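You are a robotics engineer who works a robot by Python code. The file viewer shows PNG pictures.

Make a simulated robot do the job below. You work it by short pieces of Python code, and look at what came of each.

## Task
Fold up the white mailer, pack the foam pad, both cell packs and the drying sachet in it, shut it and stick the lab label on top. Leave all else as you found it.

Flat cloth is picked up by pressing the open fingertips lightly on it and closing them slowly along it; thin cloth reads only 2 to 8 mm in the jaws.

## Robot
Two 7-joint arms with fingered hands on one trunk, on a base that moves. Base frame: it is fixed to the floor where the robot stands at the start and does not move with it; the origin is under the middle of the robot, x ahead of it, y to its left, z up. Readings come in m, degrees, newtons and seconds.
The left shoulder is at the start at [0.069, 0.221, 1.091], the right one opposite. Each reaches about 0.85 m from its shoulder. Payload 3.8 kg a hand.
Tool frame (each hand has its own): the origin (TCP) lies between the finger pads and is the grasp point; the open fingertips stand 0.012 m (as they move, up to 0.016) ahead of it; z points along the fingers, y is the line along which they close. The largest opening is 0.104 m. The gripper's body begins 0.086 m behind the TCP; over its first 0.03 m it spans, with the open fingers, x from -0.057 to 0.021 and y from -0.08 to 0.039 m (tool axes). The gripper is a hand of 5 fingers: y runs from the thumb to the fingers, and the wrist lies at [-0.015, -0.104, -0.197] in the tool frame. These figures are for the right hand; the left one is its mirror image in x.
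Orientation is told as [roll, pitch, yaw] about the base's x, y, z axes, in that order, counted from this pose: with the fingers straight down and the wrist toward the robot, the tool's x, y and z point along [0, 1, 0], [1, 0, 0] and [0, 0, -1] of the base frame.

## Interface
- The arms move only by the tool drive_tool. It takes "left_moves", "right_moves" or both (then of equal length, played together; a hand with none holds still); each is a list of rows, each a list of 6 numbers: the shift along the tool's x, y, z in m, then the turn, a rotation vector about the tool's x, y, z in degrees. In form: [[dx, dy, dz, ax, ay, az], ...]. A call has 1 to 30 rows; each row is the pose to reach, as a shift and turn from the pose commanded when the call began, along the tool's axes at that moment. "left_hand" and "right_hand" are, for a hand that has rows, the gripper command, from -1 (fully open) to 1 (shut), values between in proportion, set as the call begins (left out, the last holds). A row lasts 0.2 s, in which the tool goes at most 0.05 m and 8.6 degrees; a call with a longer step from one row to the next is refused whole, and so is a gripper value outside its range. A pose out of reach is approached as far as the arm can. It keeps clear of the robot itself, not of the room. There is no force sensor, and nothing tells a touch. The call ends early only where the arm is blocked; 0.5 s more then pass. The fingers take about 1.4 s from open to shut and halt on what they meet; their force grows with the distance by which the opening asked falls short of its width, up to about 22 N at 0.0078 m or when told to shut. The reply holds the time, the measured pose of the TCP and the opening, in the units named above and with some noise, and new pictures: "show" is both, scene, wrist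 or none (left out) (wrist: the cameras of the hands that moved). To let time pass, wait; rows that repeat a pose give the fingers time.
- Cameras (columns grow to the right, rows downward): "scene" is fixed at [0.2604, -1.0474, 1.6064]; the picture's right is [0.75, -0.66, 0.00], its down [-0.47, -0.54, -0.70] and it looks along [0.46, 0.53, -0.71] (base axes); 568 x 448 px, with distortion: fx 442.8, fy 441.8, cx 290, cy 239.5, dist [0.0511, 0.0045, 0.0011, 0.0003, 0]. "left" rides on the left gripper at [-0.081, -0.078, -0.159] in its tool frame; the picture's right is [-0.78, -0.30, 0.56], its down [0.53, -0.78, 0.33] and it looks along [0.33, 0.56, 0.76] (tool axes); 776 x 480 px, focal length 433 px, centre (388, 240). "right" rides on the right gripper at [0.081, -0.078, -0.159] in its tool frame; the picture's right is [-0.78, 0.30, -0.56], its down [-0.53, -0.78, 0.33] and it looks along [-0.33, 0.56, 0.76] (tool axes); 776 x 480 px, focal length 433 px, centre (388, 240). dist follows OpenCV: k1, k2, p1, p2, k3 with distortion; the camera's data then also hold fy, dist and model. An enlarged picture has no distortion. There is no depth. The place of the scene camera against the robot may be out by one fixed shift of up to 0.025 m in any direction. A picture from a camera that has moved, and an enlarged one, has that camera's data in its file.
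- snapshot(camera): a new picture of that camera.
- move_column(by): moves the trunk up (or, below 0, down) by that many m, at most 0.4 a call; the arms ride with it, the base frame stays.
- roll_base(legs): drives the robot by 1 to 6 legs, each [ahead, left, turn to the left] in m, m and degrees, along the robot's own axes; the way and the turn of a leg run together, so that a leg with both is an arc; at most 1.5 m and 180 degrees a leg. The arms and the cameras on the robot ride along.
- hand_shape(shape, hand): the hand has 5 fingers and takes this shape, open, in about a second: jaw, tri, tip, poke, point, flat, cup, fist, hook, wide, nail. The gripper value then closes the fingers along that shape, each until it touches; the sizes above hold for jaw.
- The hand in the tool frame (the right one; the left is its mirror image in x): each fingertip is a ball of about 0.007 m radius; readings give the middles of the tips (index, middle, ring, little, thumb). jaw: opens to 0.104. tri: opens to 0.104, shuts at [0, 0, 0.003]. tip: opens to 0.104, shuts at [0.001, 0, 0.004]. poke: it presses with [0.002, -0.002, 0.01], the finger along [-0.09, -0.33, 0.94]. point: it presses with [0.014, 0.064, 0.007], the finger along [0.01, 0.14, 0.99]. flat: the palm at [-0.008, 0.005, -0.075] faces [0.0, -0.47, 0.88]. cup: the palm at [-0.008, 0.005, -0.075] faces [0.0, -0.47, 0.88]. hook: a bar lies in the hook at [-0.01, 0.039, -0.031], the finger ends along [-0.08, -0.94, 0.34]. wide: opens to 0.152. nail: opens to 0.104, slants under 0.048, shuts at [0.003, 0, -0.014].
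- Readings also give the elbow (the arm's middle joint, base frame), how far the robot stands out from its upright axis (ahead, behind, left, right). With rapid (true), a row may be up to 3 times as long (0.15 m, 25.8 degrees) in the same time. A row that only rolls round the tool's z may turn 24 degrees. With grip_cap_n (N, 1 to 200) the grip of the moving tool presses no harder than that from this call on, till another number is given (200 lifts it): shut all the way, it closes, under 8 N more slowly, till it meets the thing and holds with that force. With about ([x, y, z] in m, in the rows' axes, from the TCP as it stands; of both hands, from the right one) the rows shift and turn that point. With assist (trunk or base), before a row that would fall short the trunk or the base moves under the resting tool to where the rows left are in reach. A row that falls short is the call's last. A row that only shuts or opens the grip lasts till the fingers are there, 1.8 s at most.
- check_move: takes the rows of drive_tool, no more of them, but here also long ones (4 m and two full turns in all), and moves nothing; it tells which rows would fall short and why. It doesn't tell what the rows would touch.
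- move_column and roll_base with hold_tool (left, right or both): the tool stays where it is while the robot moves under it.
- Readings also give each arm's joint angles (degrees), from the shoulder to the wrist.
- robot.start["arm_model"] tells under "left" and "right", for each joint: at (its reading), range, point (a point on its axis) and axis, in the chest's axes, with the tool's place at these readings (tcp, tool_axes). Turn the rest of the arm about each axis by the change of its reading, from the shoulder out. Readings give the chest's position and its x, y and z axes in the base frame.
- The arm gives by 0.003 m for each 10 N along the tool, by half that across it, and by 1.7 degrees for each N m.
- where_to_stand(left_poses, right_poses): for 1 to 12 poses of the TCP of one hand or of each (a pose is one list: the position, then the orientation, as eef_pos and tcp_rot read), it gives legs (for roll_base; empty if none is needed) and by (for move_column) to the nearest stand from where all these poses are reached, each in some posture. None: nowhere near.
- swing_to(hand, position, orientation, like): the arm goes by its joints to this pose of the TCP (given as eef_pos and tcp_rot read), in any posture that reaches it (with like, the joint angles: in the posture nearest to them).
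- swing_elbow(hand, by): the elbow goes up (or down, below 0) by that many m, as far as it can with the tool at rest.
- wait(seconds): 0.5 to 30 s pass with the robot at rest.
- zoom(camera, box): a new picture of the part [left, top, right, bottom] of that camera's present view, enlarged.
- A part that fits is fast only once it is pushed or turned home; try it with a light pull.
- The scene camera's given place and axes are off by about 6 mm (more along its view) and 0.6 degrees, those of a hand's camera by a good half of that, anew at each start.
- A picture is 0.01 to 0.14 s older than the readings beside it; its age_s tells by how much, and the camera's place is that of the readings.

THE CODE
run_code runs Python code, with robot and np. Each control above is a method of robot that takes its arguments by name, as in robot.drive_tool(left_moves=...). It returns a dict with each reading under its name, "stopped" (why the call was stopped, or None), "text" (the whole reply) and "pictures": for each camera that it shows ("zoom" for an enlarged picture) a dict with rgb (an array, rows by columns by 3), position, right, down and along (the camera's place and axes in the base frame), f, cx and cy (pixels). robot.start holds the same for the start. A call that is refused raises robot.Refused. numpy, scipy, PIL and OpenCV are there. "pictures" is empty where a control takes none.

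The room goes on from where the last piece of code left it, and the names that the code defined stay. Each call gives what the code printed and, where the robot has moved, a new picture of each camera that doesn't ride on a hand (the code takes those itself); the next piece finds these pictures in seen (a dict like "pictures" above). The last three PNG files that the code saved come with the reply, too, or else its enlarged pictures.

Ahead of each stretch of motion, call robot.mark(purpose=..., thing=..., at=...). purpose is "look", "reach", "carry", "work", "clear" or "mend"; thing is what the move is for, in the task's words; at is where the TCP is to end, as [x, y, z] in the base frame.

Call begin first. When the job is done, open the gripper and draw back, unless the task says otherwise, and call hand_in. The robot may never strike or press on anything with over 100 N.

Request:
begin()

```text
The code runs in /workdir/runs/start0.
time: 0.0
left_eef_pos: [0.4297, -0.0255, 1.0382]
left_tcp_rot: [0.1, -0.1, -0.1]
left_width: 0.1037
left_shape: jaw
left_fingertips: [[-0.0055, 0.0584, 0.0028], [0.0111, 0.0583, 0.0038], [0.0278, 0.0602, 0.0006], [0.0432, 0.0569, -0.0194], [-0.0003, -0.0584, 0.0023]]
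left_joint angles: [100.9, 18.3, -63.6, 117.2, 61.0, -115.2, 83.8]
left_elbow: [0.3555, 0.2881, 1.1006]
right_eef_pos: [0.3732, -0.4112, 0.9888]
right_tcp_rot: [-0.1, 0.0, 0.0]
right_width: 0.1035
right_shape: jaw
right_fingertips: [[0.0057, 0.0584, 0.0029], [-0.0108, 0.0588, 0.0045], [-0.0274, 0.0584, -0.0003], [-0.0422, 0.0573, -0.0197], [0.0002, -0.0594, 0.0016]]
right_joint angles: [58.6, 135.2, -44.3, 133.3, 112.9, -41.8, 10.6]
right_elbow: [-0.0578, -0.4417, 1.237]
trunk travel left (down, up): [-0.175, 0.281]
robot x, y, heading: [0.0016, 0.0023, -0.1]
stands out: [0.506, 0.316, 0.354, 0.51]
chest position: [0.0294, 0.0003, 1.0994]
chest axes: [[0.9785, 0.0, -0.2061], [0.0, 1.0, 0.0001], [0.2061, -0.0001, 0.9785]]
at 0 s; pictures: scene
```

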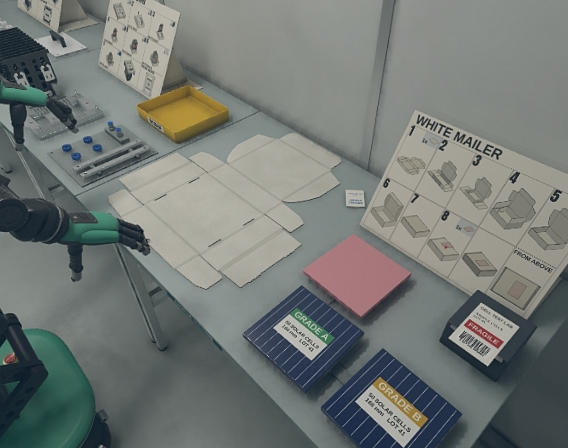

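```python
from PIL import Image
import json
print(robot.start.keys())
def sv(p,name):
    Image.fromarray(p['rgb']).save(name)
s=robot.start['pictures']['scene']
print({k:v for k,v in s.items() if k!='rgb'})
z=robot.zoom(camera='scene',box=[360,100,568,320]); sv(z['pictures']['zoom'],'card.png')
print({k:v for k,v in z['pictures']['zoom'].items() if k!='rgb'}, z['pictures']['zoom']['rgb'].shape)
z=robot.zoom(camera='scene',box=[95,115,355,305]); sv(z['pictures']['zoom'],'blank.png')
z=robot.zoom(camera='scene',box=[230,220,560,448]); sv(z['pictures']['zoom'],'items.png')
print(robot.start['arm_model'])
```

```text
dict_keys(['stopped', 'text', 'time', 'left_eef_pos', 'left_tcp_rot', 'left_width', 'left_shape', 'left_fingertips', 'left_joint angles', 'left_elbow', 'right_eef_pos', 'right_tcp_rot', 'right_width', 'right_shape', 'right_fingertips', 'right_joint angles', 'right_elbow', 'trunk travel left (down, up)', 'robot x, y, heading', 'stands out', 'chest position', 'chest axes', 'pictures', 'arm_model'])
{'position': array([ 0.2604, -1.0474,  1.6064]), 'right': array([ 0.7525, -0.6586,  0.    ]), 'down': array([-0.4703, -0.5373, -0.7001]), 'along': array([ 0.4611,  0.5268, -0.714 ]), 'f': 442.8, 'cx': 290.0, 'cy': 239.5, 'fy': 441.8, 'dist': array([0.0511, 0.0045, 0.0011, 0.0003, 0.    ]), 'model': 'radial', 'age_s': 0.05}
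{'position': array([ 0.2604, -1.0474,  1.6064]), 'right': array([ 0.7525, -0.6586,  0.    ]), 'down': array([-0.4703, -0.5373, -0.7001]), 'along': array([ 0.4611,  0.5268, -0.714 ]), 'f': 901.3, 'cx': -46.6, 'cy': 283.0, 'age_s': 0.05} (447, 568, 3)
{'left': {'at': [100.86, 18.26, -63.6, 117.2, 60.98, -115.17, 83.77], 'range': [[-66.0, 170.0], [-23.0, 147.0], [-147.0, 147.0], [2.0, 144.0], [-164.0, 164.0], [-115.0, 115.0], [-172.0, 172.0]], 'point': [[0.0397, 0.1522, 0.0002], [0.0397, 0.2212, 0.0002], [0.1214, 0.2486, 0.0159], [0.3177, 0.2875, 0.067], [0.318, 0.1898, 0.1154], [0.261, -0.0108, 0.1943], [0.3024, -0.0108, 0.1582]], 'axis': [[0.0, -1.0, 0.0001], [-0.1887, 0.0001, 0.982], [-0.9326, -0.3133, -0.1791], [0.3058, -0.4223, -0.8533], [0.2558, 0.8997, -0.3536], [-0.6536, -0.1086, -0.749], [-0.7535, 0.0, 0.6574]], 'slides': [False, False, False, False, False, False, False], 'tcp': [0.4038, -0.0258, 0.0228], 'tool_axes': [[0.0, 1.0, -0.0001], [0.9785, 0.0001, 0.2061], [0.2061, -0.0001, -0.9785]]}, 'right': {'at': [58.61, 135.24, -44.32, 133.35, 112.86, -41.83, 10.59], 'range': [[-66.0, 170.0], [-23.0, 147.0], [-147.0, 147.0], [2.0, 144.0], [-164.0, 164.0], [-115.0, 115.0], [-172.0, 172.0]], 'point': [[0.0397, -0.152, 0.0002], [0.0397, -0.221, 0.0002], [-0.0134, -0.2827, 0.0326], [-0.1139, -0.4413, 0.1187], [-0.0067, -0.4536, 0.1343], [0.2147, -0.4263, 0.1352], [0.2561, -0.4263, 0.099]], 'axis': [[0.0, -1.0, 0.0001], [-0.5207, -0.0001, -0.8537], [-0.6062, -0.7041, 0.3698], [-0.0662, 0.5081, 0.8587], [0.9925, 0.1225, 0.004], [0.1208, -0.983, 0.1385], [0.7534, 0.0, -0.6575]], 'slides': [False, False, False, False, False, False, False], 'tcp': [0.3575, -0.4113, -0.0363], 'tool_axes': [[0.0001, 1.0, 0.0001], [0.9786, -0.0001, 0.206], [0.206, 0.0, -0.9786]]}}
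at 0 s; pictures: card.png, blank.png, items.png
```

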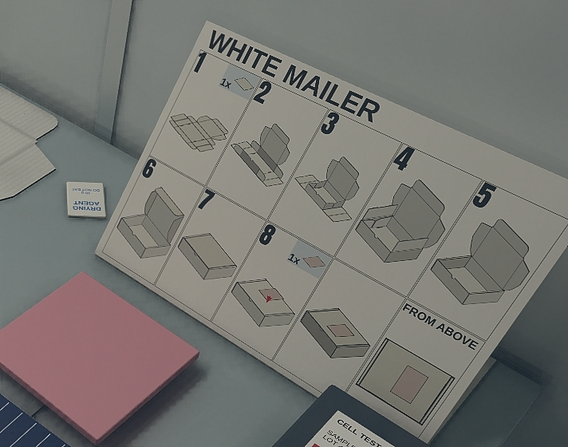

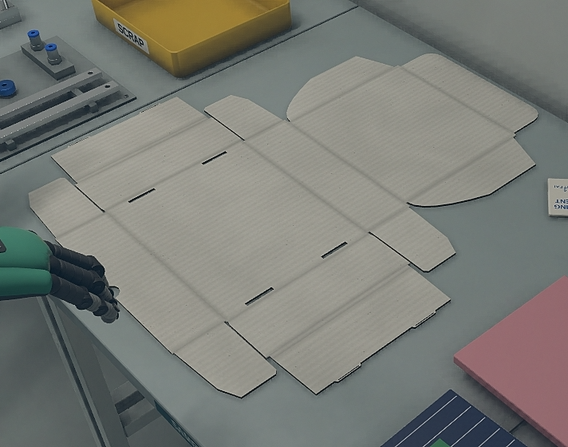

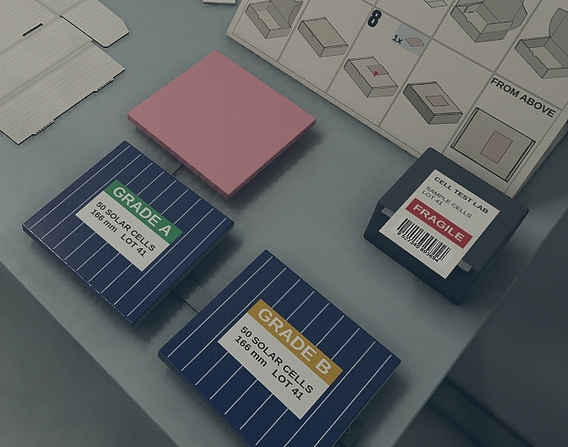

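```python
z=robot.zoom(camera='scene',box=[385,125,485,205]); sv(z['pictures']['zoom'],'c1.png')
z=robot.zoom(camera='scene',box=[473,160,568,265]); sv(z['pictures']['zoom'],'c2.png')
z=robot.zoom(camera='scene',box=[362,180,472,270]); sv(z['pictures']['zoom'],'c3.png')
```

```text
at 0 s; pictures: c1.png, c2.png, c3.png
```

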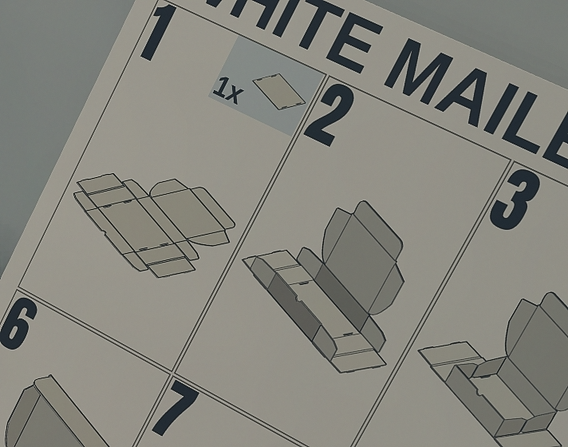

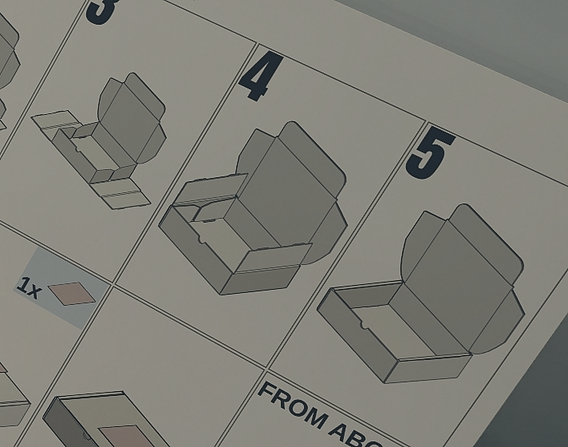

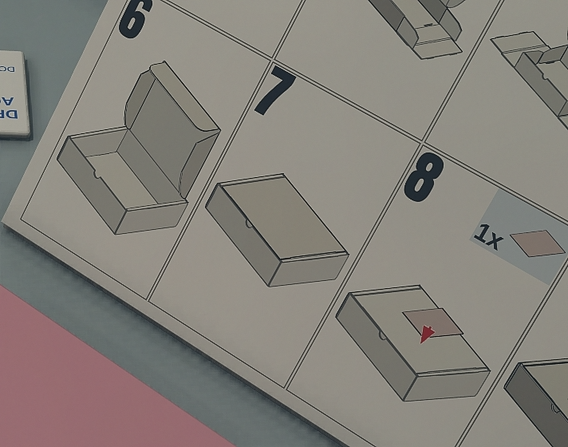

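```python
z=robot.zoom(camera='scene',box=[450,235,550,315]); sv(z['pictures']['zoom'],'c4.png')
L0=robot.snapshot(camera='left')['pictures']['left']; sv(L0,'L0.png')
R0=robot.snapshot(camera='right')['pictures']['right']; sv(R0,'R0.png')
for p in (L0,R0): print({k:v for k,v in p.items() if k!='rgb'})
```

```text
{'position': array([ 0.3509, -0.1054,  1.1968]), 'right': array([-0.2959, -0.7759, -0.5572]), 'down': array([-0.7757,  0.5356, -0.3338]), 'along': array([ 0.5574,  0.3334, -0.7603]), 'f': 432.6, 'cx': 388.0, 'cy': 240.0, 'age_s': 0.054}
{'position': array([ 0.2946, -0.3296,  1.1487]), 'right': array([ 0.2948, -0.7767,  0.5567]), 'down': array([-0.7764, -0.5343, -0.3343]), 'along': array([ 0.5571, -0.3337, -0.7605]), 'f': 432.6, 'cx': 388.0, 'cy': 240.0, 'age_s': 0.022}
at 0 s; pictures: c4.png, L0.png, R0.png
```

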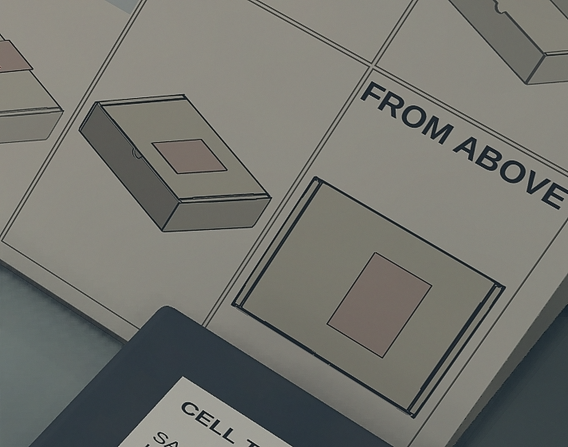

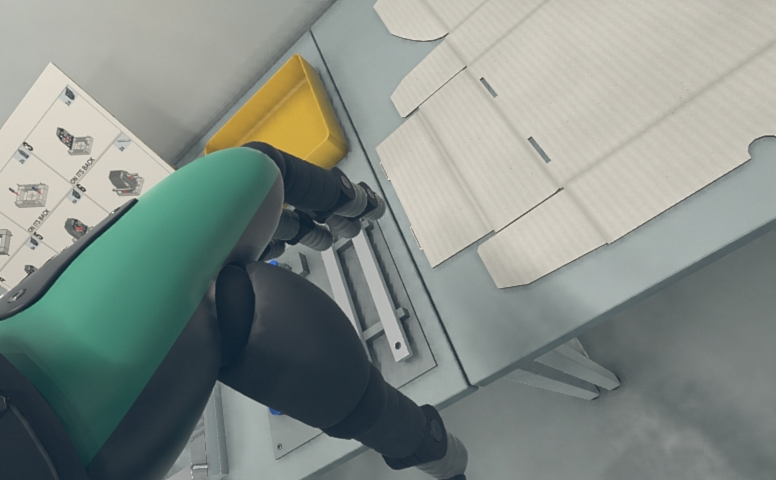

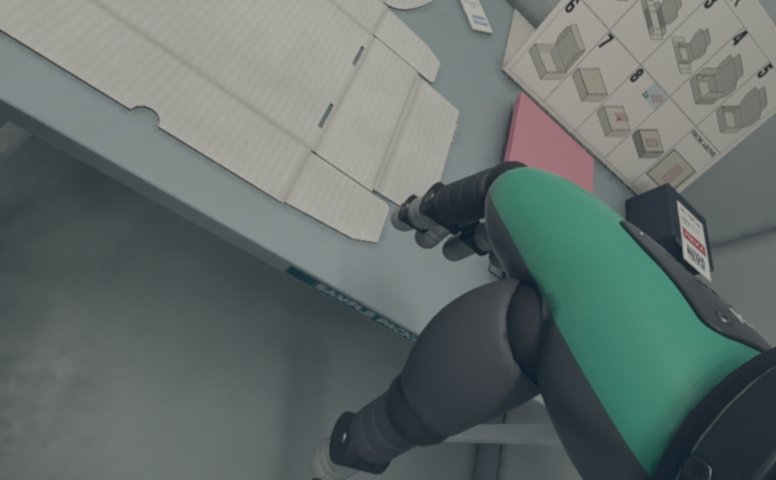

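```python
import cv2
from PIL import ImageDraw
def ray(p,u,v):
    fx=p['f']; fy=p.get('fy',p['f'])
    if 'dist' in p and p['dist'] is not None:
        K=np.array([[fx,0,p['cx']],[0,fy,p['cy']],[0,0,1.]])
        x,y=cv2.undistortPoints(np.array([[[u,v]]],float),K,np.array(p['dist'],float))[0,0]
    else:
        x,y=(u-p['cx'])/fx,(v-p['cy'])/fy
    d=np.array(p['right'])*x+np.array(p['down'])*y+np.array(p['along'])
    return np.array(p['position'],float),d/np.linalg.norm(d)
def onz(p,u,v,z):
    o,d=ray(p,u,v); return o+d*(z-o[2])/d[2]
def onplane(p,u,v,pt,n):
    o,d=ray(p,u,v); n=np.array(n,float); return o+d*((np.array(pt)-o)@n)/(d@n)
def tri(obs):
    A=np.zeros((3,3));b=np.zeros(3);rs=[]
    for p,u,v in obs:
        o,d=ray(p,u,v);M=np.eye(3)-np.outer(d,d);A+=M;b+=M@o;rs.append((o,M))
    X=np.linalg.solve(A,b)
    return X,[round(float(np.linalg.norm(M@(X-o))),4) for o,M in rs]
def proj(p,X):
    X=np.atleast_2d(np.array(X,float))-np.array(p['position'])
    x=X@np.array(p['right']);y=X@np.array(p['down']);z=X@np.array(p['along'])
    x=x/z;y=y/z
    if 'dist' in p and p['dist'] is not None:
        k1,k2,p1,p2,k3=p['dist'];r2=x*x+y*y;f=1+k1*r2+k2*r2**2+k3*r2**3
        x,y=x*f+2*p1*x*y+p2*(r2+2*x*x),y*f+p1*(r2+2*y*y)+2*p2*x*y
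    return np.stack([x*p['f']+p['cx'],y*p.get('fy',p['f'])+p['cy']],1)
def zm(cam,box,name=None):
    p=robot.zoom(camera=cam,box=[int(round(b)) for b in box])['pictures']['zoom']
    if name: sv(p,name)
    return p
np.set_printoptions(precision=4,suppress=True,linewidth=160)
S0=s
ZA=zm('scene',[100,140,230,243],'a.png')
ZB=zm('scene',[165,195,305,305],'b.png')
ZC=zm('scene',[215,120,375,246],'c.png')
```

```text
at 0 s; pictures: a.png, b.png, c.png
```

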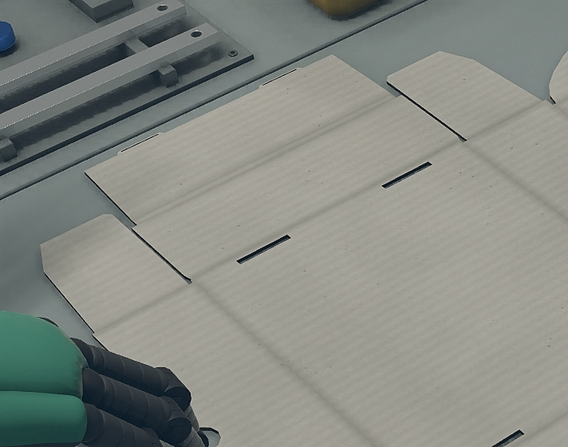

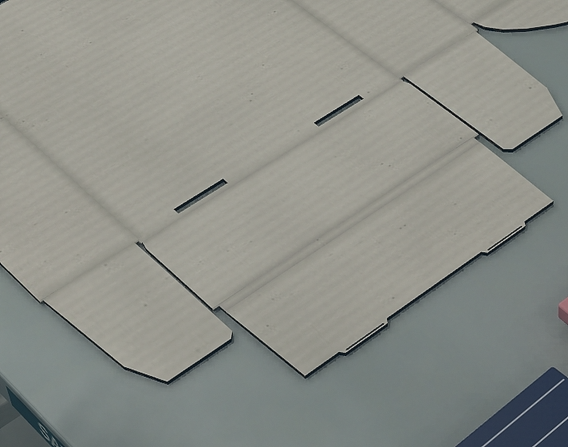

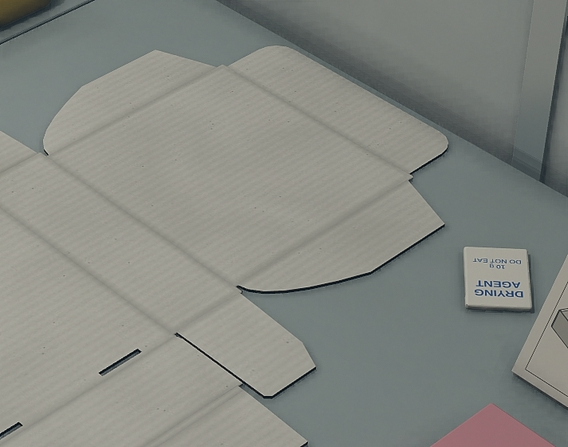

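```python
ZL=zm('left',[340,0,776,300],'l.png')
ZR=zm('right',[100,0,520,270],'r.png')
ZD=zm('scene',[425,280,545,390],'d.png')
print(ZL['rgb'].shape,ZR['rgb'].shape)
```

```text
(480, 776, 3) (480, 776, 3)
at 0 s; pictures: l.png, r.png, d.png
```

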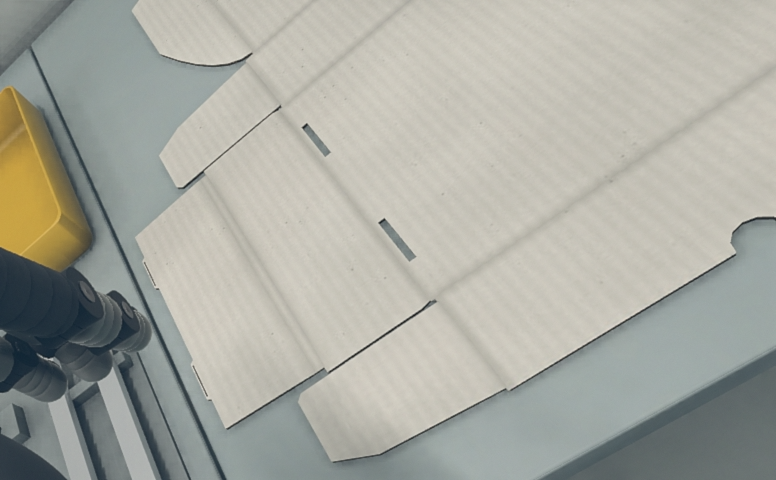

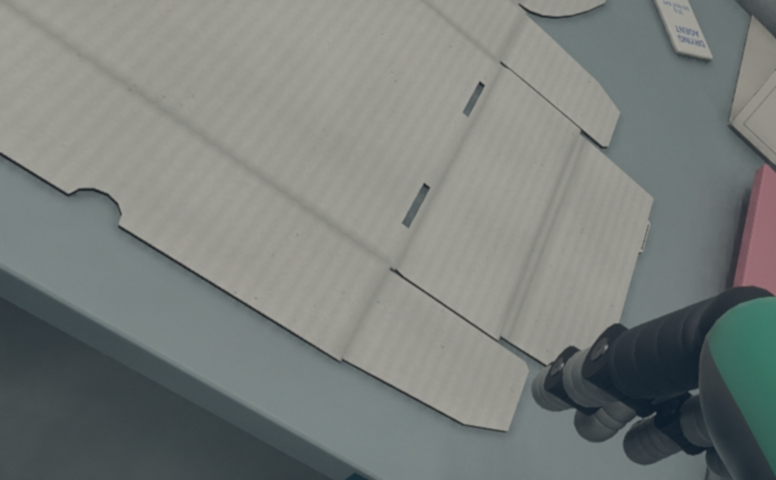

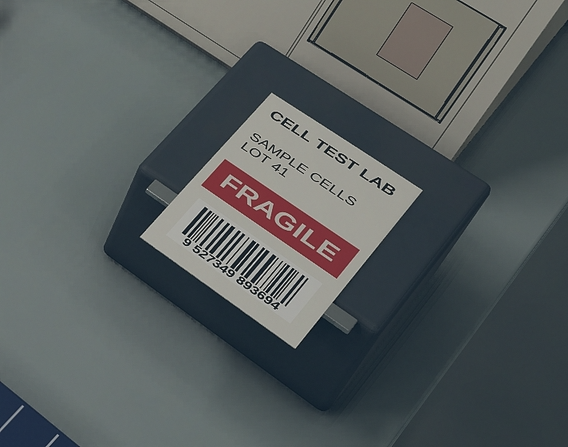

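```python
M={
'L inner front corner':[(ZA,84,173),(ZL,226,428)],
'L inner back corner':[(ZA,332,54),(ZL,136,237)],
'L slot front end':[(ZA,238,262),(ZL,413,259)],
'L slot2 back end':[(ZA,430,163),(ZL,305,124)],
'FL ear tip':[(ZA,41,245),(ZL,333,461)],
'FL ear root':[(ZA,94,333),(ZL,508,389)],
'R slot front end':[(ZB,176,210),(ZR,405,226)],
'R slot2 back end':[(ZB,361,97),(ZR,483,82)],
'FR ear tip':[(ZB,167,380),(ZR,508,431)],
'FR ear root':[(ZB,43,301),(ZR,343,359)],
'R inner back corner':[(ZB,553,201),(ZR,653,198)],
'BR ear tip':[(ZB,562,116),(ZR,619,112)],
'notch':[(ZL,735,254),(ZR,69,193)],
}
for k,o in M.items(): print(k,*tri(o))
```

```text
L inner front corner [0.5566 0.0193 0.8318] [0.002, 0.002]
L inner back corner [0.7445 0.0246 0.834 ] [0.0003, 0.0003]
L slot front end [ 0.5866 -0.1266  0.8314] [0.0007, 0.0007]
L slot2 back end [ 0.7292 -0.1226  0.8326] [0.0, 0.0]
FL ear tip [ 0.5029 -0.0304  0.8311] [0.0014, 0.0014]
FL ear root [ 0.4906 -0.1259  0.8295] [0.0009, 0.0009]
R slot front end [ 0.5991 -0.3597  0.8248] [0.0009, 0.0009]
R slot2 back end [ 0.7439 -0.3545  0.8249] [0.0009, 0.0009]
FR ear tip [ 0.5239 -0.4628  0.8235] [0.0005, 0.0005]
FR ear root [ 0.503  -0.3677  0.8237] [0.0003, 0.0003]
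R inner back corner [ 0.7749 -0.5023  0.8231] [0.0014, 0.0014]
BR ear tip [ 0.8292 -0.4511  0.8232] [0.0015, 0.0015]
notch [ 0.4934 -0.2363  0.8308] [0.0005, 0.0005]
at 0 s; pictures: none, as the robot has not moved
```

```python
def ortho(pics,x0,x1,y0,y1,z,res=0.001,grid=0.05,name=None):
    xs=np.arange(x1,x0,-res); ys=np.arange(y1,y0,-res)
    X,Y=np.meshgrid(xs,ys,indexing='ij')
    P=np.stack([X.ravel(),Y.ravel(),np.full(X.size,z)],1)
    out=np.zeros((len(xs),len(ys),3),np.uint8)
    for p in pics:
        uv=proj(p,P).reshape(len(xs),len(ys),2).astype(np.float32)
        h,w=p['rgb'].shape[:2]
        ok=(uv[...,0]>0)&(uv[...,0]<w-1)&(uv[...,1]>0)&(uv[...,1]<h-1)&(((P-p['position'])@p['along']).reshape(X.shape)>0)
        im=cv2.remap(p['rgb'],uv[...,0],uv[...,1],cv2.INTER_LINEAR)
        out[ok]=im[ok]
    im=Image.fromarray(np.clip(out.astype(float)*1.35,0,255).astype(np.uint8)); d=ImageDraw.Draw(im)
    if grid:
        for x in np.arange(np.ceil(x0/grid)*grid,x1,grid):
            r=(x1-x)/res; d.line([(0,r),(12,r)],fill=(255,255,0)); d.text((14,r-5),'%.2f'%x,fill=(255,255,0))
            for y in np.arange(np.ceil(y0/grid)*grid,y1,grid):
                c=(y1-y)/res; d.line([(c-2,r),(c+2,r)],fill=(255,0,0)); d.line([(c,r-2),(c,r+2)],fill=(255,0,0))
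        for y in np.arange(np.ceil(y0/grid)*grid,y1,grid):
            c=(y1-y)/res; d.text((c-12,2),'%.2f'%y,fill=(255,255,0))
    if name: im.save(name)
    return im
tiles=[S0]
for (l,t) in [(x,y) for x in range(60,568-60,110) for y in range(60,448-40,85)]:
    tiles.append(zm('scene',[l,t,min(l+126,568),min(t+99,448)]))
ortho(tiles,0.40,1.2,-1.1,0.25,0.827,res=0.001,name='o.png')
ortho(tiles,0.44,1.12,-0.58,0.08,0.827,res=0.0006,name='o2.png');
```

```text
at 0 s; pictures: o.png, o2.png
```

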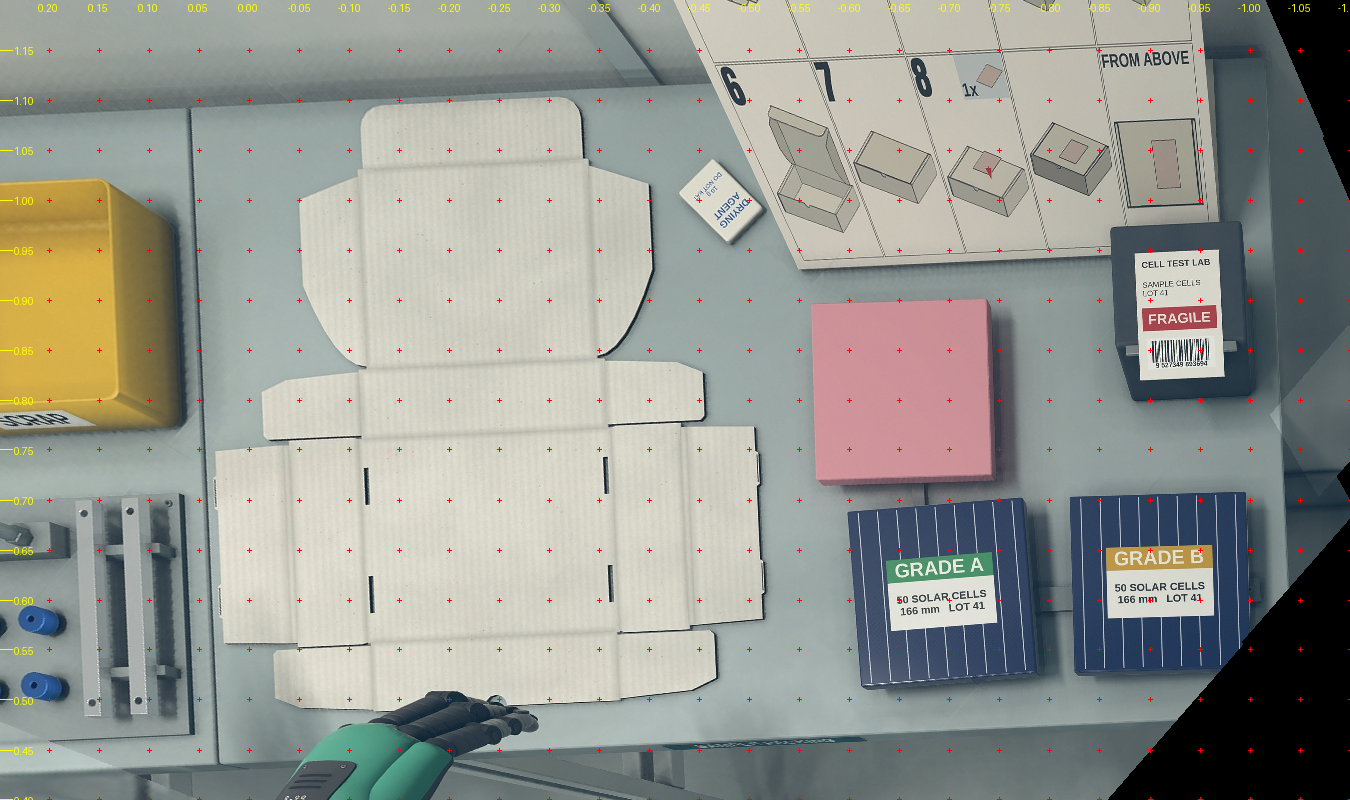

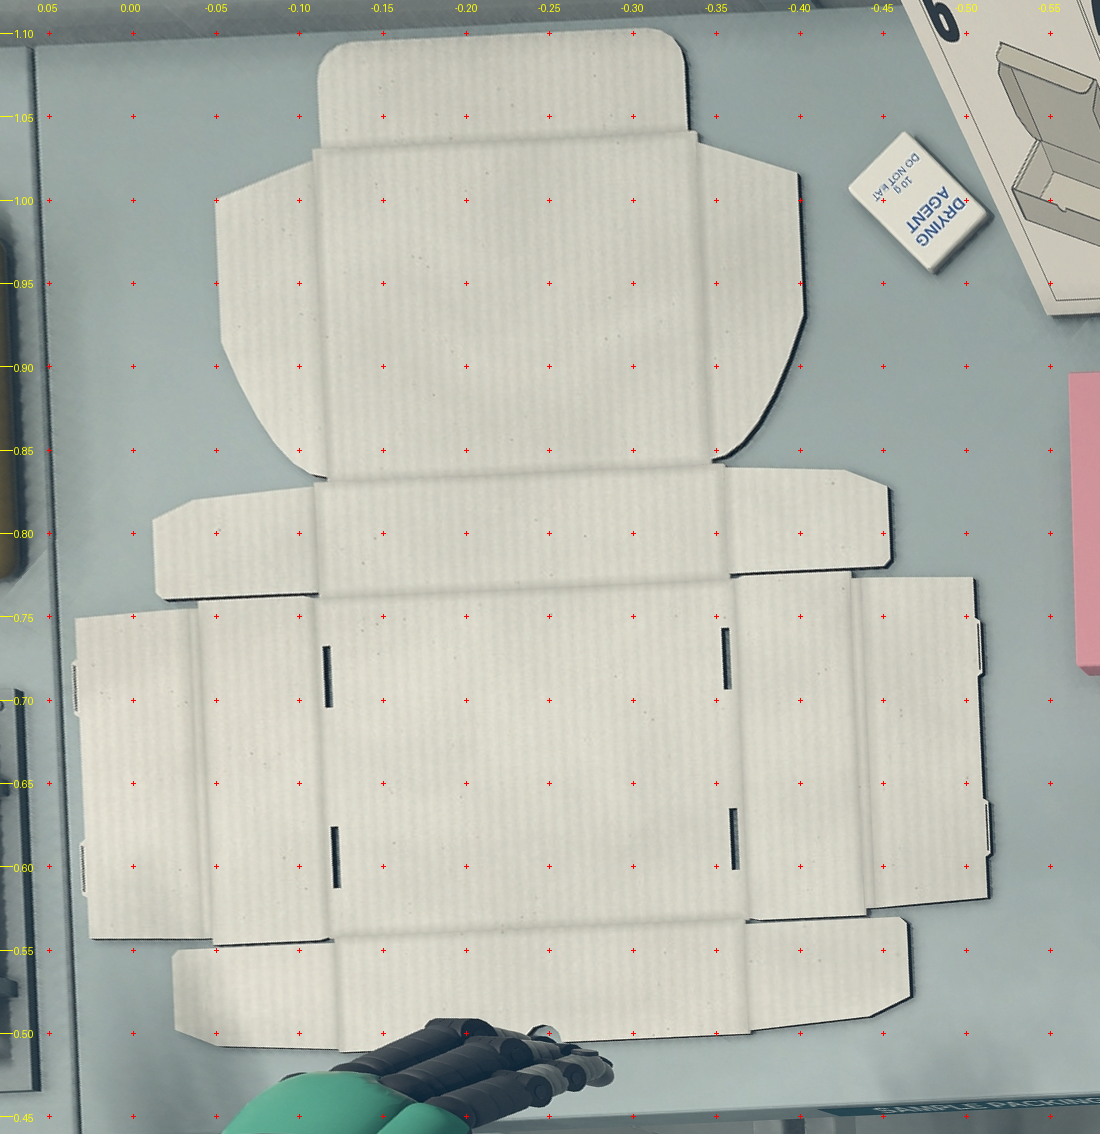

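```python
zm('right',[290,390,440,480],'a.png')
zm('right',[380,160,540,270],'b.png')
zm('scene',[0,190,170,300],'c.png');
```

```text
at 0 s; pictures: a.png, b.png, c.png
```

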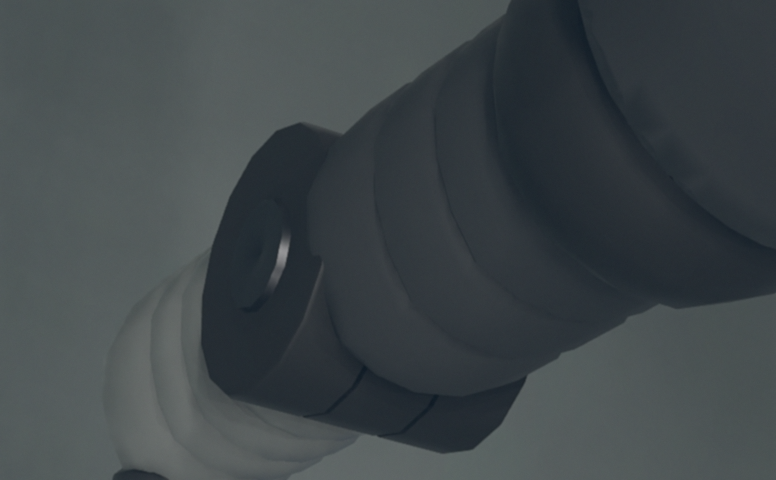

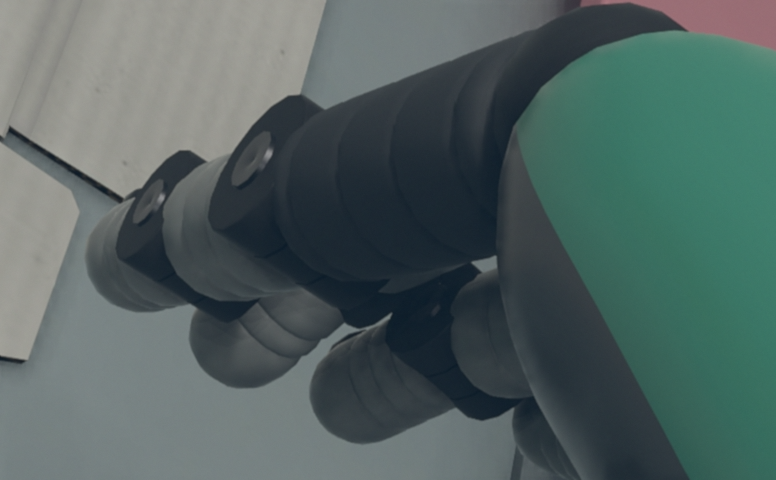

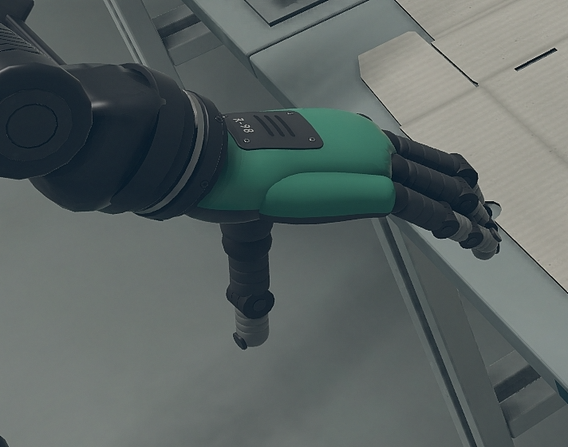

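```python
zm('left',[440,195,570,295],'a.png')
zm('scene',[290,280,400,400],'b.png')
zm('scene',[0,200,300,448],'c.png');
```

```text
at 0 s; pictures: a.png, b.png, c.png
```

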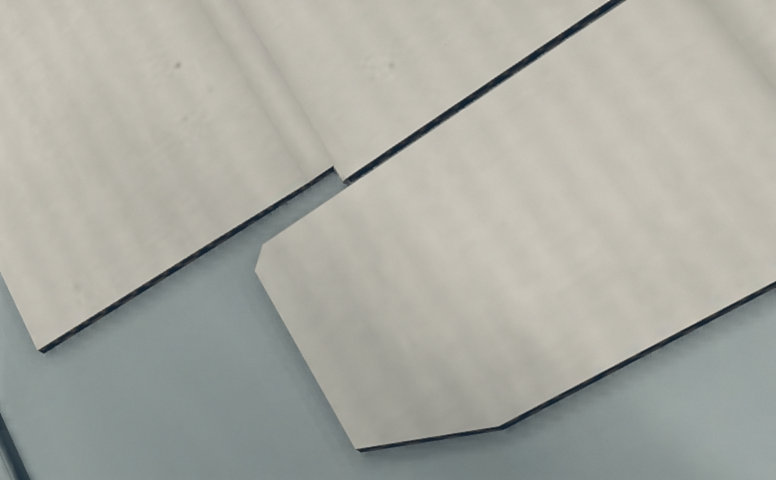

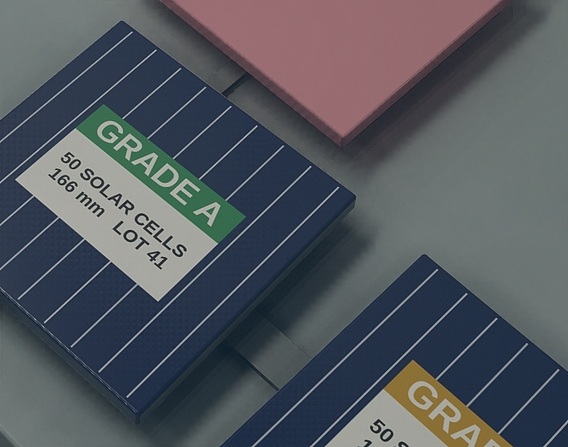

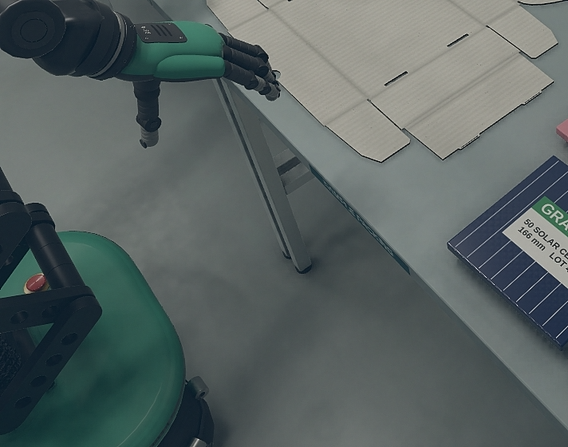

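```python
from scipy.spatial.transform import Rotation as Ro, Slerp
from scipy.optimize import least_squares
RREF=np.array([[0,1,0],[1,0,0],[0,0,-1.]]).T
def RPY(r,p,y): return Ro.from_euler('xyz',[r,p,y],degrees=True).as_matrix()@RREF
def toRPY(R): return Ro.from_matrix(R@RREF.T).as_euler('xyz',degrees=True)
def rot(ax,deg): 
    ax=np.array(ax,float); return Ro.from_rotvec(ax/np.linalg.norm(ax)*np.radians(deg)).as_matrix()
AM=robot.start['arm_model']
def _rod(a,t):
    K=np.array([[0,-a[2],a[1]],[a[2],0,-a[0]],[-a[1],a[0],0]]); return np.eye(3)+np.sin(t)*K+(1-np.cos(t))*K@K
AMn={h:dict(at=np.array(AM[h]['at']),rng=np.array(AM[h]['range']),pt=np.array(AM[h]['point']),ax=np.array(AM[h]['axis'])/np.linalg.norm(AM[h]['axis'],axis=1)[:,None],tcp=np.array(AM[h]['tcp']),R=np.array(AM[h]['tool_axes']).T) for h in ('left','right')}
def fk(h,q,chest,jac=False):
    m=AMn[h]; cp,cR=chest; R=cR.copy(); t=cp.copy(); pts=[];axs=[]
    for i in range(7):
        pts.append(R@m['pt'][i]+t); axs.append(R@m['ax'][i])
        Ri=_rod(m['ax'][i],np.radians(q[i]-m['at'][i])); t=t+R@(m['pt'][i]-Ri@m['pt'][i]); R=R@Ri
    P=R@m['tcp']+t; RR=R@m['R']; pts=np.array(pts); axs=np.array(axs)
    if jac: return P,RR,pts,np.vstack([np.cross(axs,P-pts).T,axs.T])
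    return P,RR,pts
def chest_of(r): return np.array(r['chest position']),np.array(r['chest axes']).T
def ik(h,P,R,chest,q0,it=60,center=0.05):
    m=AMn[h]; q=np.array(q0,float); lo,hi=m['rng'].T; mid=(lo+hi)/2; hw=(hi-lo)/2
    for k in range(it):
        p,r,pts,J=fk(h,q,chest,True)
        e=np.r_[P-p,Ro.from_matrix(R@r.T).as_rotvec()]
        W=np.diag([1,1,1,.25,.25,.25]); Jw=W@J; ew=W@e
        Ji=Jw.T@np.linalg.inv(Jw@Jw.T+1e-4*np.eye(6))
        g=-((q-mid)/hw)**5*center*4 if k<it-10 else np.zeros(7)
        dq=Ji@ew+(np.eye(7)-np.linalg.pinv(J)@J)@g
        n=np.abs(dq).max()
        if n>0.3: dq*=0.3/n
        q=np.clip(q+np.degrees(dq),lo,hi)
    p,r,pts=fk(h,q,chest)
    err=np.linalg.norm(P-p)+0.2*np.linalg.norm(Ro.from_matrix(R@r.T).as_rotvec())
    return q,err,np.minimum(q-lo,hi-q).min(),pts
ch0=chest_of(robot.start)
for h in ('left','right'):
    p,r,pts=fk(h,robot.start[h+'_joint angles'],ch0); print(p,toRPY(r),pts[3],robot.start[h+'_elbow'])
print('leg foot',onz(robot.zoom(camera='scene',box=[0,200,300,448])['pictures']['zoom'],303,270,0.0))
rng=np.random.default_rng(0)
def best(h,P,R,chest,n=8):
    out=[]
    for k in range(n):
        m=AMn[h]; q0=m['rng'].mean(1)+rng.uniform(-.7,.7,7)*(m['rng'][:,1]-m['rng'][:,0])/2
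        q,e,mg,pts=ik(h,np.array(P,float),R,chest,q0)
        if e<0.002: out.append((round(mg),np.round(q),np.round(pts[3],2)))
    out.sort(key=lambda a:-a[0]); return out
for dz in (0,0.15):
  ch=(ch0[0]+[0.13,-0.24,dz],ch0[1])
  print('dz',dz)
  for nm,P,rpy in [('front',[0.49,-0.31,0.84],(0,-15,20)),('side',[0.67,-0.50,0.84],(0,-15,90)),('side45',[0.6,-0.50,0.84],(0,-15,45)),('back',[0.86,-0.40,0.84],(0,-15,80)),('base',[0.66,-0.3,0.84],(0,0,45))]:
    o=best('right',P,RPY(*rpy),ch); print(nm,o[:2])
```

```text
[ 0.4294 -0.0252  1.0387] [ 0.01   -0.0188  0.0768] [0.354  0.288  1.0997] [0.3555, 0.2881, 1.1006]
[ 0.3721 -0.411   0.9904] [ 0.0687 -0.0473 -0.0234] [-0.0574 -0.4411  1.2389] [-0.0578, -0.4417, 1.237]
leg foot [0.4967 0.0083 0.    ]
dz 0
front []
side [(42, array([ 91.,  61., -90.,  74., -39.,  73.,  91.]), array([ 0.36, -0.7 ,  1.06])), (33, array([ 68.,  57., -54.,  74., -58.,  82.,  98.]), array([ 0.36, -0.69,  1.  ]))]
side45 [(22, array([  5.,  43.,  14., 122.,  76., -70., -31.]), array([ 0.2 , -0.67,  0.88])), (22, array([ -0.,  56.,  12., 122.,  83., -58., -28.]), array([ 0.19, -0.71,  0.93]))]
back []
base [(35, array([ 66.,  42., -58., 109.,  60., -68.,  12.]), array([ 0.4 , -0.64,  0.97])), (35, array([ 94.,  48., -90., 109.,  71., -51.,  21.]), array([ 0.41, -0.66,  1.06]))]
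dz 0.15
front [(9, array([-13.,  32., -32., 135., -15., -49.,  32.]), array([ 0.11, -0.6 ,  1.  ])), (9, array([ 34.,  57., -79., 135., -19., -61.,  76.]), array([ 0.27, -0.69,  1.07]))]
side [(43, array([ 67.,  48., -72.,  56., -49.,  72.,  78.]), array([ 0.38, -0.66,  1.12])), (36, array([ 56.,  44., -50.,  56., -65.,  79.,  82.]), array([ 0.37, -0.65,  1.09]))]
side45 [(37, array([   1.,   24.,   12.,  107., -114.,   65.,  126.]), array([ 0.18, -0.58,  0.98])), (37, array([ 61.,  80., -87., 107., -52.,  11., 115.]), array([ 0.26, -0.74,  1.19]))]
back []
base [(47, array([ 56.,  40., -67.,  97.,  50., -49.,   9.]), array([ 0.38, -0.63,  1.08])), (41, array([ 30.,  18., -28.,  97.,  34., -69., -16.]), array([ 0.31, -0.54,  0.98]))]
at 0 s; pictures: 048_zoom.png
```

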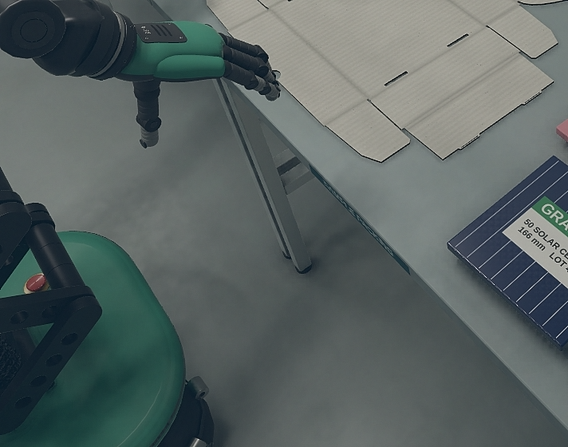

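```python
for z in (0.05,0.2,0.3):
    print(z,[np.round(onz(S0,u,v,z)[:2],2).tolist() for u,v in [(35,328),(60,335),(80,362),(95,400),(96,425),(108,412),(112,445)]])
for y in (0,-0.08,-0.15):
    print('knee',y,onplane(S0,50,372,[0,y,0],[0,1,0]),onplane(S0,20,318,[0,y,0],[0,1,0]))
print(robot.where_to_stand(left_poses=[[0.66,-0.15,0.84,0,0,-45]],right_poses=[[0.49,-0.31,0.84,0,-15,20]]))
print(robot.where_to_stand(right_poses=[[0.49,-0.31,0.84,0,-15,20],[0.88,-0.39,0.84,0,-20,50],[0.8,-0.34,0.88,0,-20,90]]))
r=robot.check_move(right_moves=[[0,0.55,0.15,0,0,0]]); print(r['text'])
ortho([S0],-0.3,0.7,-0.7,0.5,0.25,res=0.0015,grid=0.1,name='a.png');
```

```text
0.05 [[0.16, 0.4], [0.22, 0.3], [0.23, 0.14], [0.21, -0.05], [0.17, -0.13], [0.22, -0.12], [0.19, -0.23]]
0.2 [[0.17, 0.26], [0.22, 0.17], [0.23, 0.02], [0.21, -0.14], [0.18, -0.22], [0.23, -0.21], [0.19, -0.31]]
0.3 [[0.17, 0.17], [0.22, 0.09], [0.23, -0.05], [0.22, -0.21], [0.19, -0.28], [0.23, -0.27], [0.2, -0.36]]
knee 0 [0.1482 0.     0.267 ] [0.1714 0.     0.5482]
knee -0.08 [ 0.1567 -0.08    0.3693] [ 0.1782 -0.08    0.629 ]
knee -0.15 [ 0.1642 -0.15    0.4588] [ 0.1841 -0.15    0.6997]
{'stopped': None, 'text': 'legs: [[0.075, 0.0, 0.0], [0.0, 0.0, -15.0]]\nby: 0.0', 'legs': [[0.075, 0.0, 0.0], [0.0, 0.0, -15.0]], 'by': 0.0, 'pictures': {}}
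{'stopped': None, 'text': 'legs: [[0.15, -0.45, 0.0], [0.0, 0.0, 30.0]]\nby: 0.0', 'legs': [[0.15, -0.45, 0.0], [0.0, 0.0, 30.0]], 'by': 0.0, 'pictures': {}}
right hand would fall short: row 1 (row 1: joint 1, 2 at its end (1 is at the shoulder); short by 0.179 m and 0.0 degrees; no clear posture reaches the last pose from here; it does with the base 0.2 m ahead and 0.0 to the left and the trunk moved by -0.15; with assist the robot looks for a place from which the rows are in reach)
right fingertips at the last pose, as now bent (base frame): [[0.98, -0.405, 0.837], [0.981, -0.422, 0.836], [0.981, -0.439, 0.84], [0.979, -0.454, 0.859], [0.863, -0.411, 0.838]]
at 0 s; pictures: scene, a.png
```

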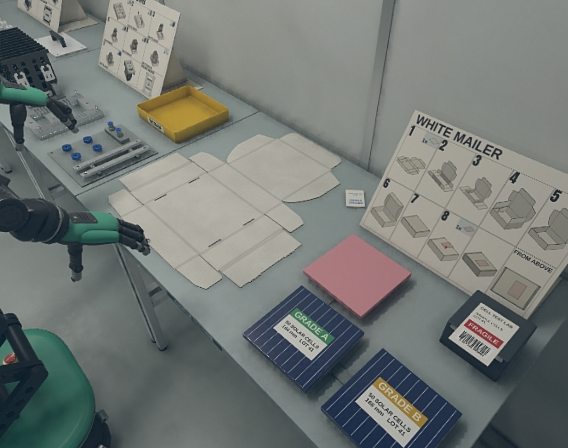

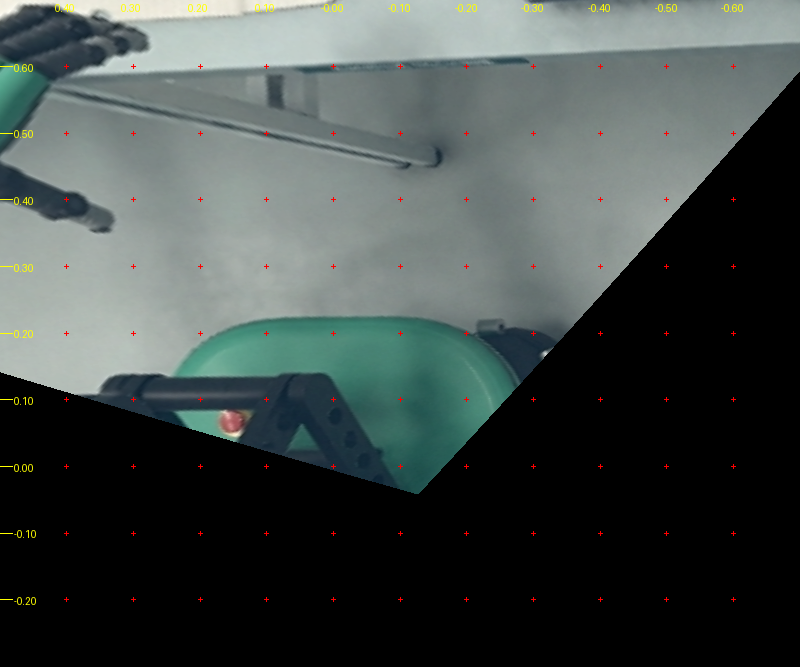

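```python
LOG=[]
def brief(r):
    global last
    last=r
    print('t',r.get('time'),'stopped:',r['stopped'])
    for h in ('left','right'):
        if h+'_eef_pos' in r: print(' ',h,np.array(r[h+'_eef_pos']),r[h+'_tcp_rot'],'w',r[h+'_width'],'q',r[h+'_joint angles'],'elb',r[h+'_elbow'])
def snap(c,name=None):
    p=robot.snapshot(camera=c)['pictures'][c]
    if name: sv(p,name)
    return p
robot.mark(purpose='reach',thing='white mailer',at=[0.48,-0.32,0.84])
r=robot.roll_base(legs=[[0.065,-0.245,2.0]]); brief(r)
r=robot.move_column(by=0.1); brief(r); print(r['text'])
L1=snap('left','a.png'); R1=snap('right','b.png')
for i in range(4): print(snap('right')['position'])
print(robot.snapshot(camera='right').keys())
```

```text
t 2.2 stopped: None
  left [ 0.5009 -0.2575  1.0376] [0.1, 0.0, 2.0] w 0.1037 q [100.9, 18.3, -63.6, 117.2, 61.0, -115.2, 83.8] elb [0.4134, 0.0546, 1.0997]
  right [ 0.4571 -0.6451  0.9884] [0.1, -0.1, 2.0] w 0.1035 q [58.6, 135.2, -44.3, 133.3, 112.9, -41.8, 10.6] elb [0.0305, -0.6888, 1.2391]
t 4.0 stopped: None
  left [ 0.5006 -0.2564  1.1366] [0.1, 0.1, 2.0] w 0.1037 q [88.1, 16.4, -60.4, 112.2, 53.0, -115.2, 75.9] elb [0.3823, 0.0435, 1.1764]
  right [ 0.4579 -0.6429  1.0883] [0.1, 0.1, 2.0] w 0.1036 q [55.1, 122.0, -44.5, 128.8, 100.8, -49.6, 18.5] elb [0.0306, -0.7254, 1.3016]
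time: 4.0
left_eef_pos: [0.5006, -0.2564, 1.1366]
left_tcp_rot: [0.1, 0.1, 2.0]
left_width: 0.1037
left_shape: jaw
left_fingertips: [[-0.0055, 0.0584, 0.0028], [0.0111, 0.0583, 0.0038], [0.0278, 0.0602, 0.0006], [0.0432, 0.0569, -0.0194], [-0.0003, -0.0584, 0.0023]]
left_joint angles: [88.1, 16.4, -60.4, 112.2, 53.0, -115.2, 75.9]
left_elbow: [0.3823, 0.0435, 1.1764]
right_eef_pos: [0.4579, -0.6429, 1.0883]
right_tcp_rot: [0.1, 0.1, 2.0]
right_width: 0.1036
right_shape: jaw
right_fingertips: [[0.0057, 0.0584, 0.0029], [-0.0108, 0.0588, 0.0045], [-0.0274, 0.0584, -0.0003], [-0.0422, 0.0573, -0.0197], [0.0002, -0.0594, 0.0016]]
right_joint angles: [55.1, 122.0, -44.5, 128.8, 100.8, -49.6, 18.5]
right_elbow: [0.0306, -0.7254, 1.3016]
trunk travel left (down, up): [-0.275, 0.181]
robot x, y, heading: [0.0681, -0.2442, 2.3]
stands out: [0.507, 0.366, 0.359, 0.551]
chest position: [0.0663, -0.2459, 1.2025]
chest axes: [[0.9954, 0.0351, -0.0894], [-0.0352, 0.9994, 0.0002], [0.0893, 0.0029, 0.996]]
[ 0.377  -0.5652  1.2471]
[ 0.377  -0.5652  1.2471]
[ 0.377  -0.5652  1.2471]
[ 0.377  -0.5652  1.2471]
dict_keys(['stopped', 'text', 'taken', 'pictures'])
at 4 s; pictures: scene, a.png, b.png
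```

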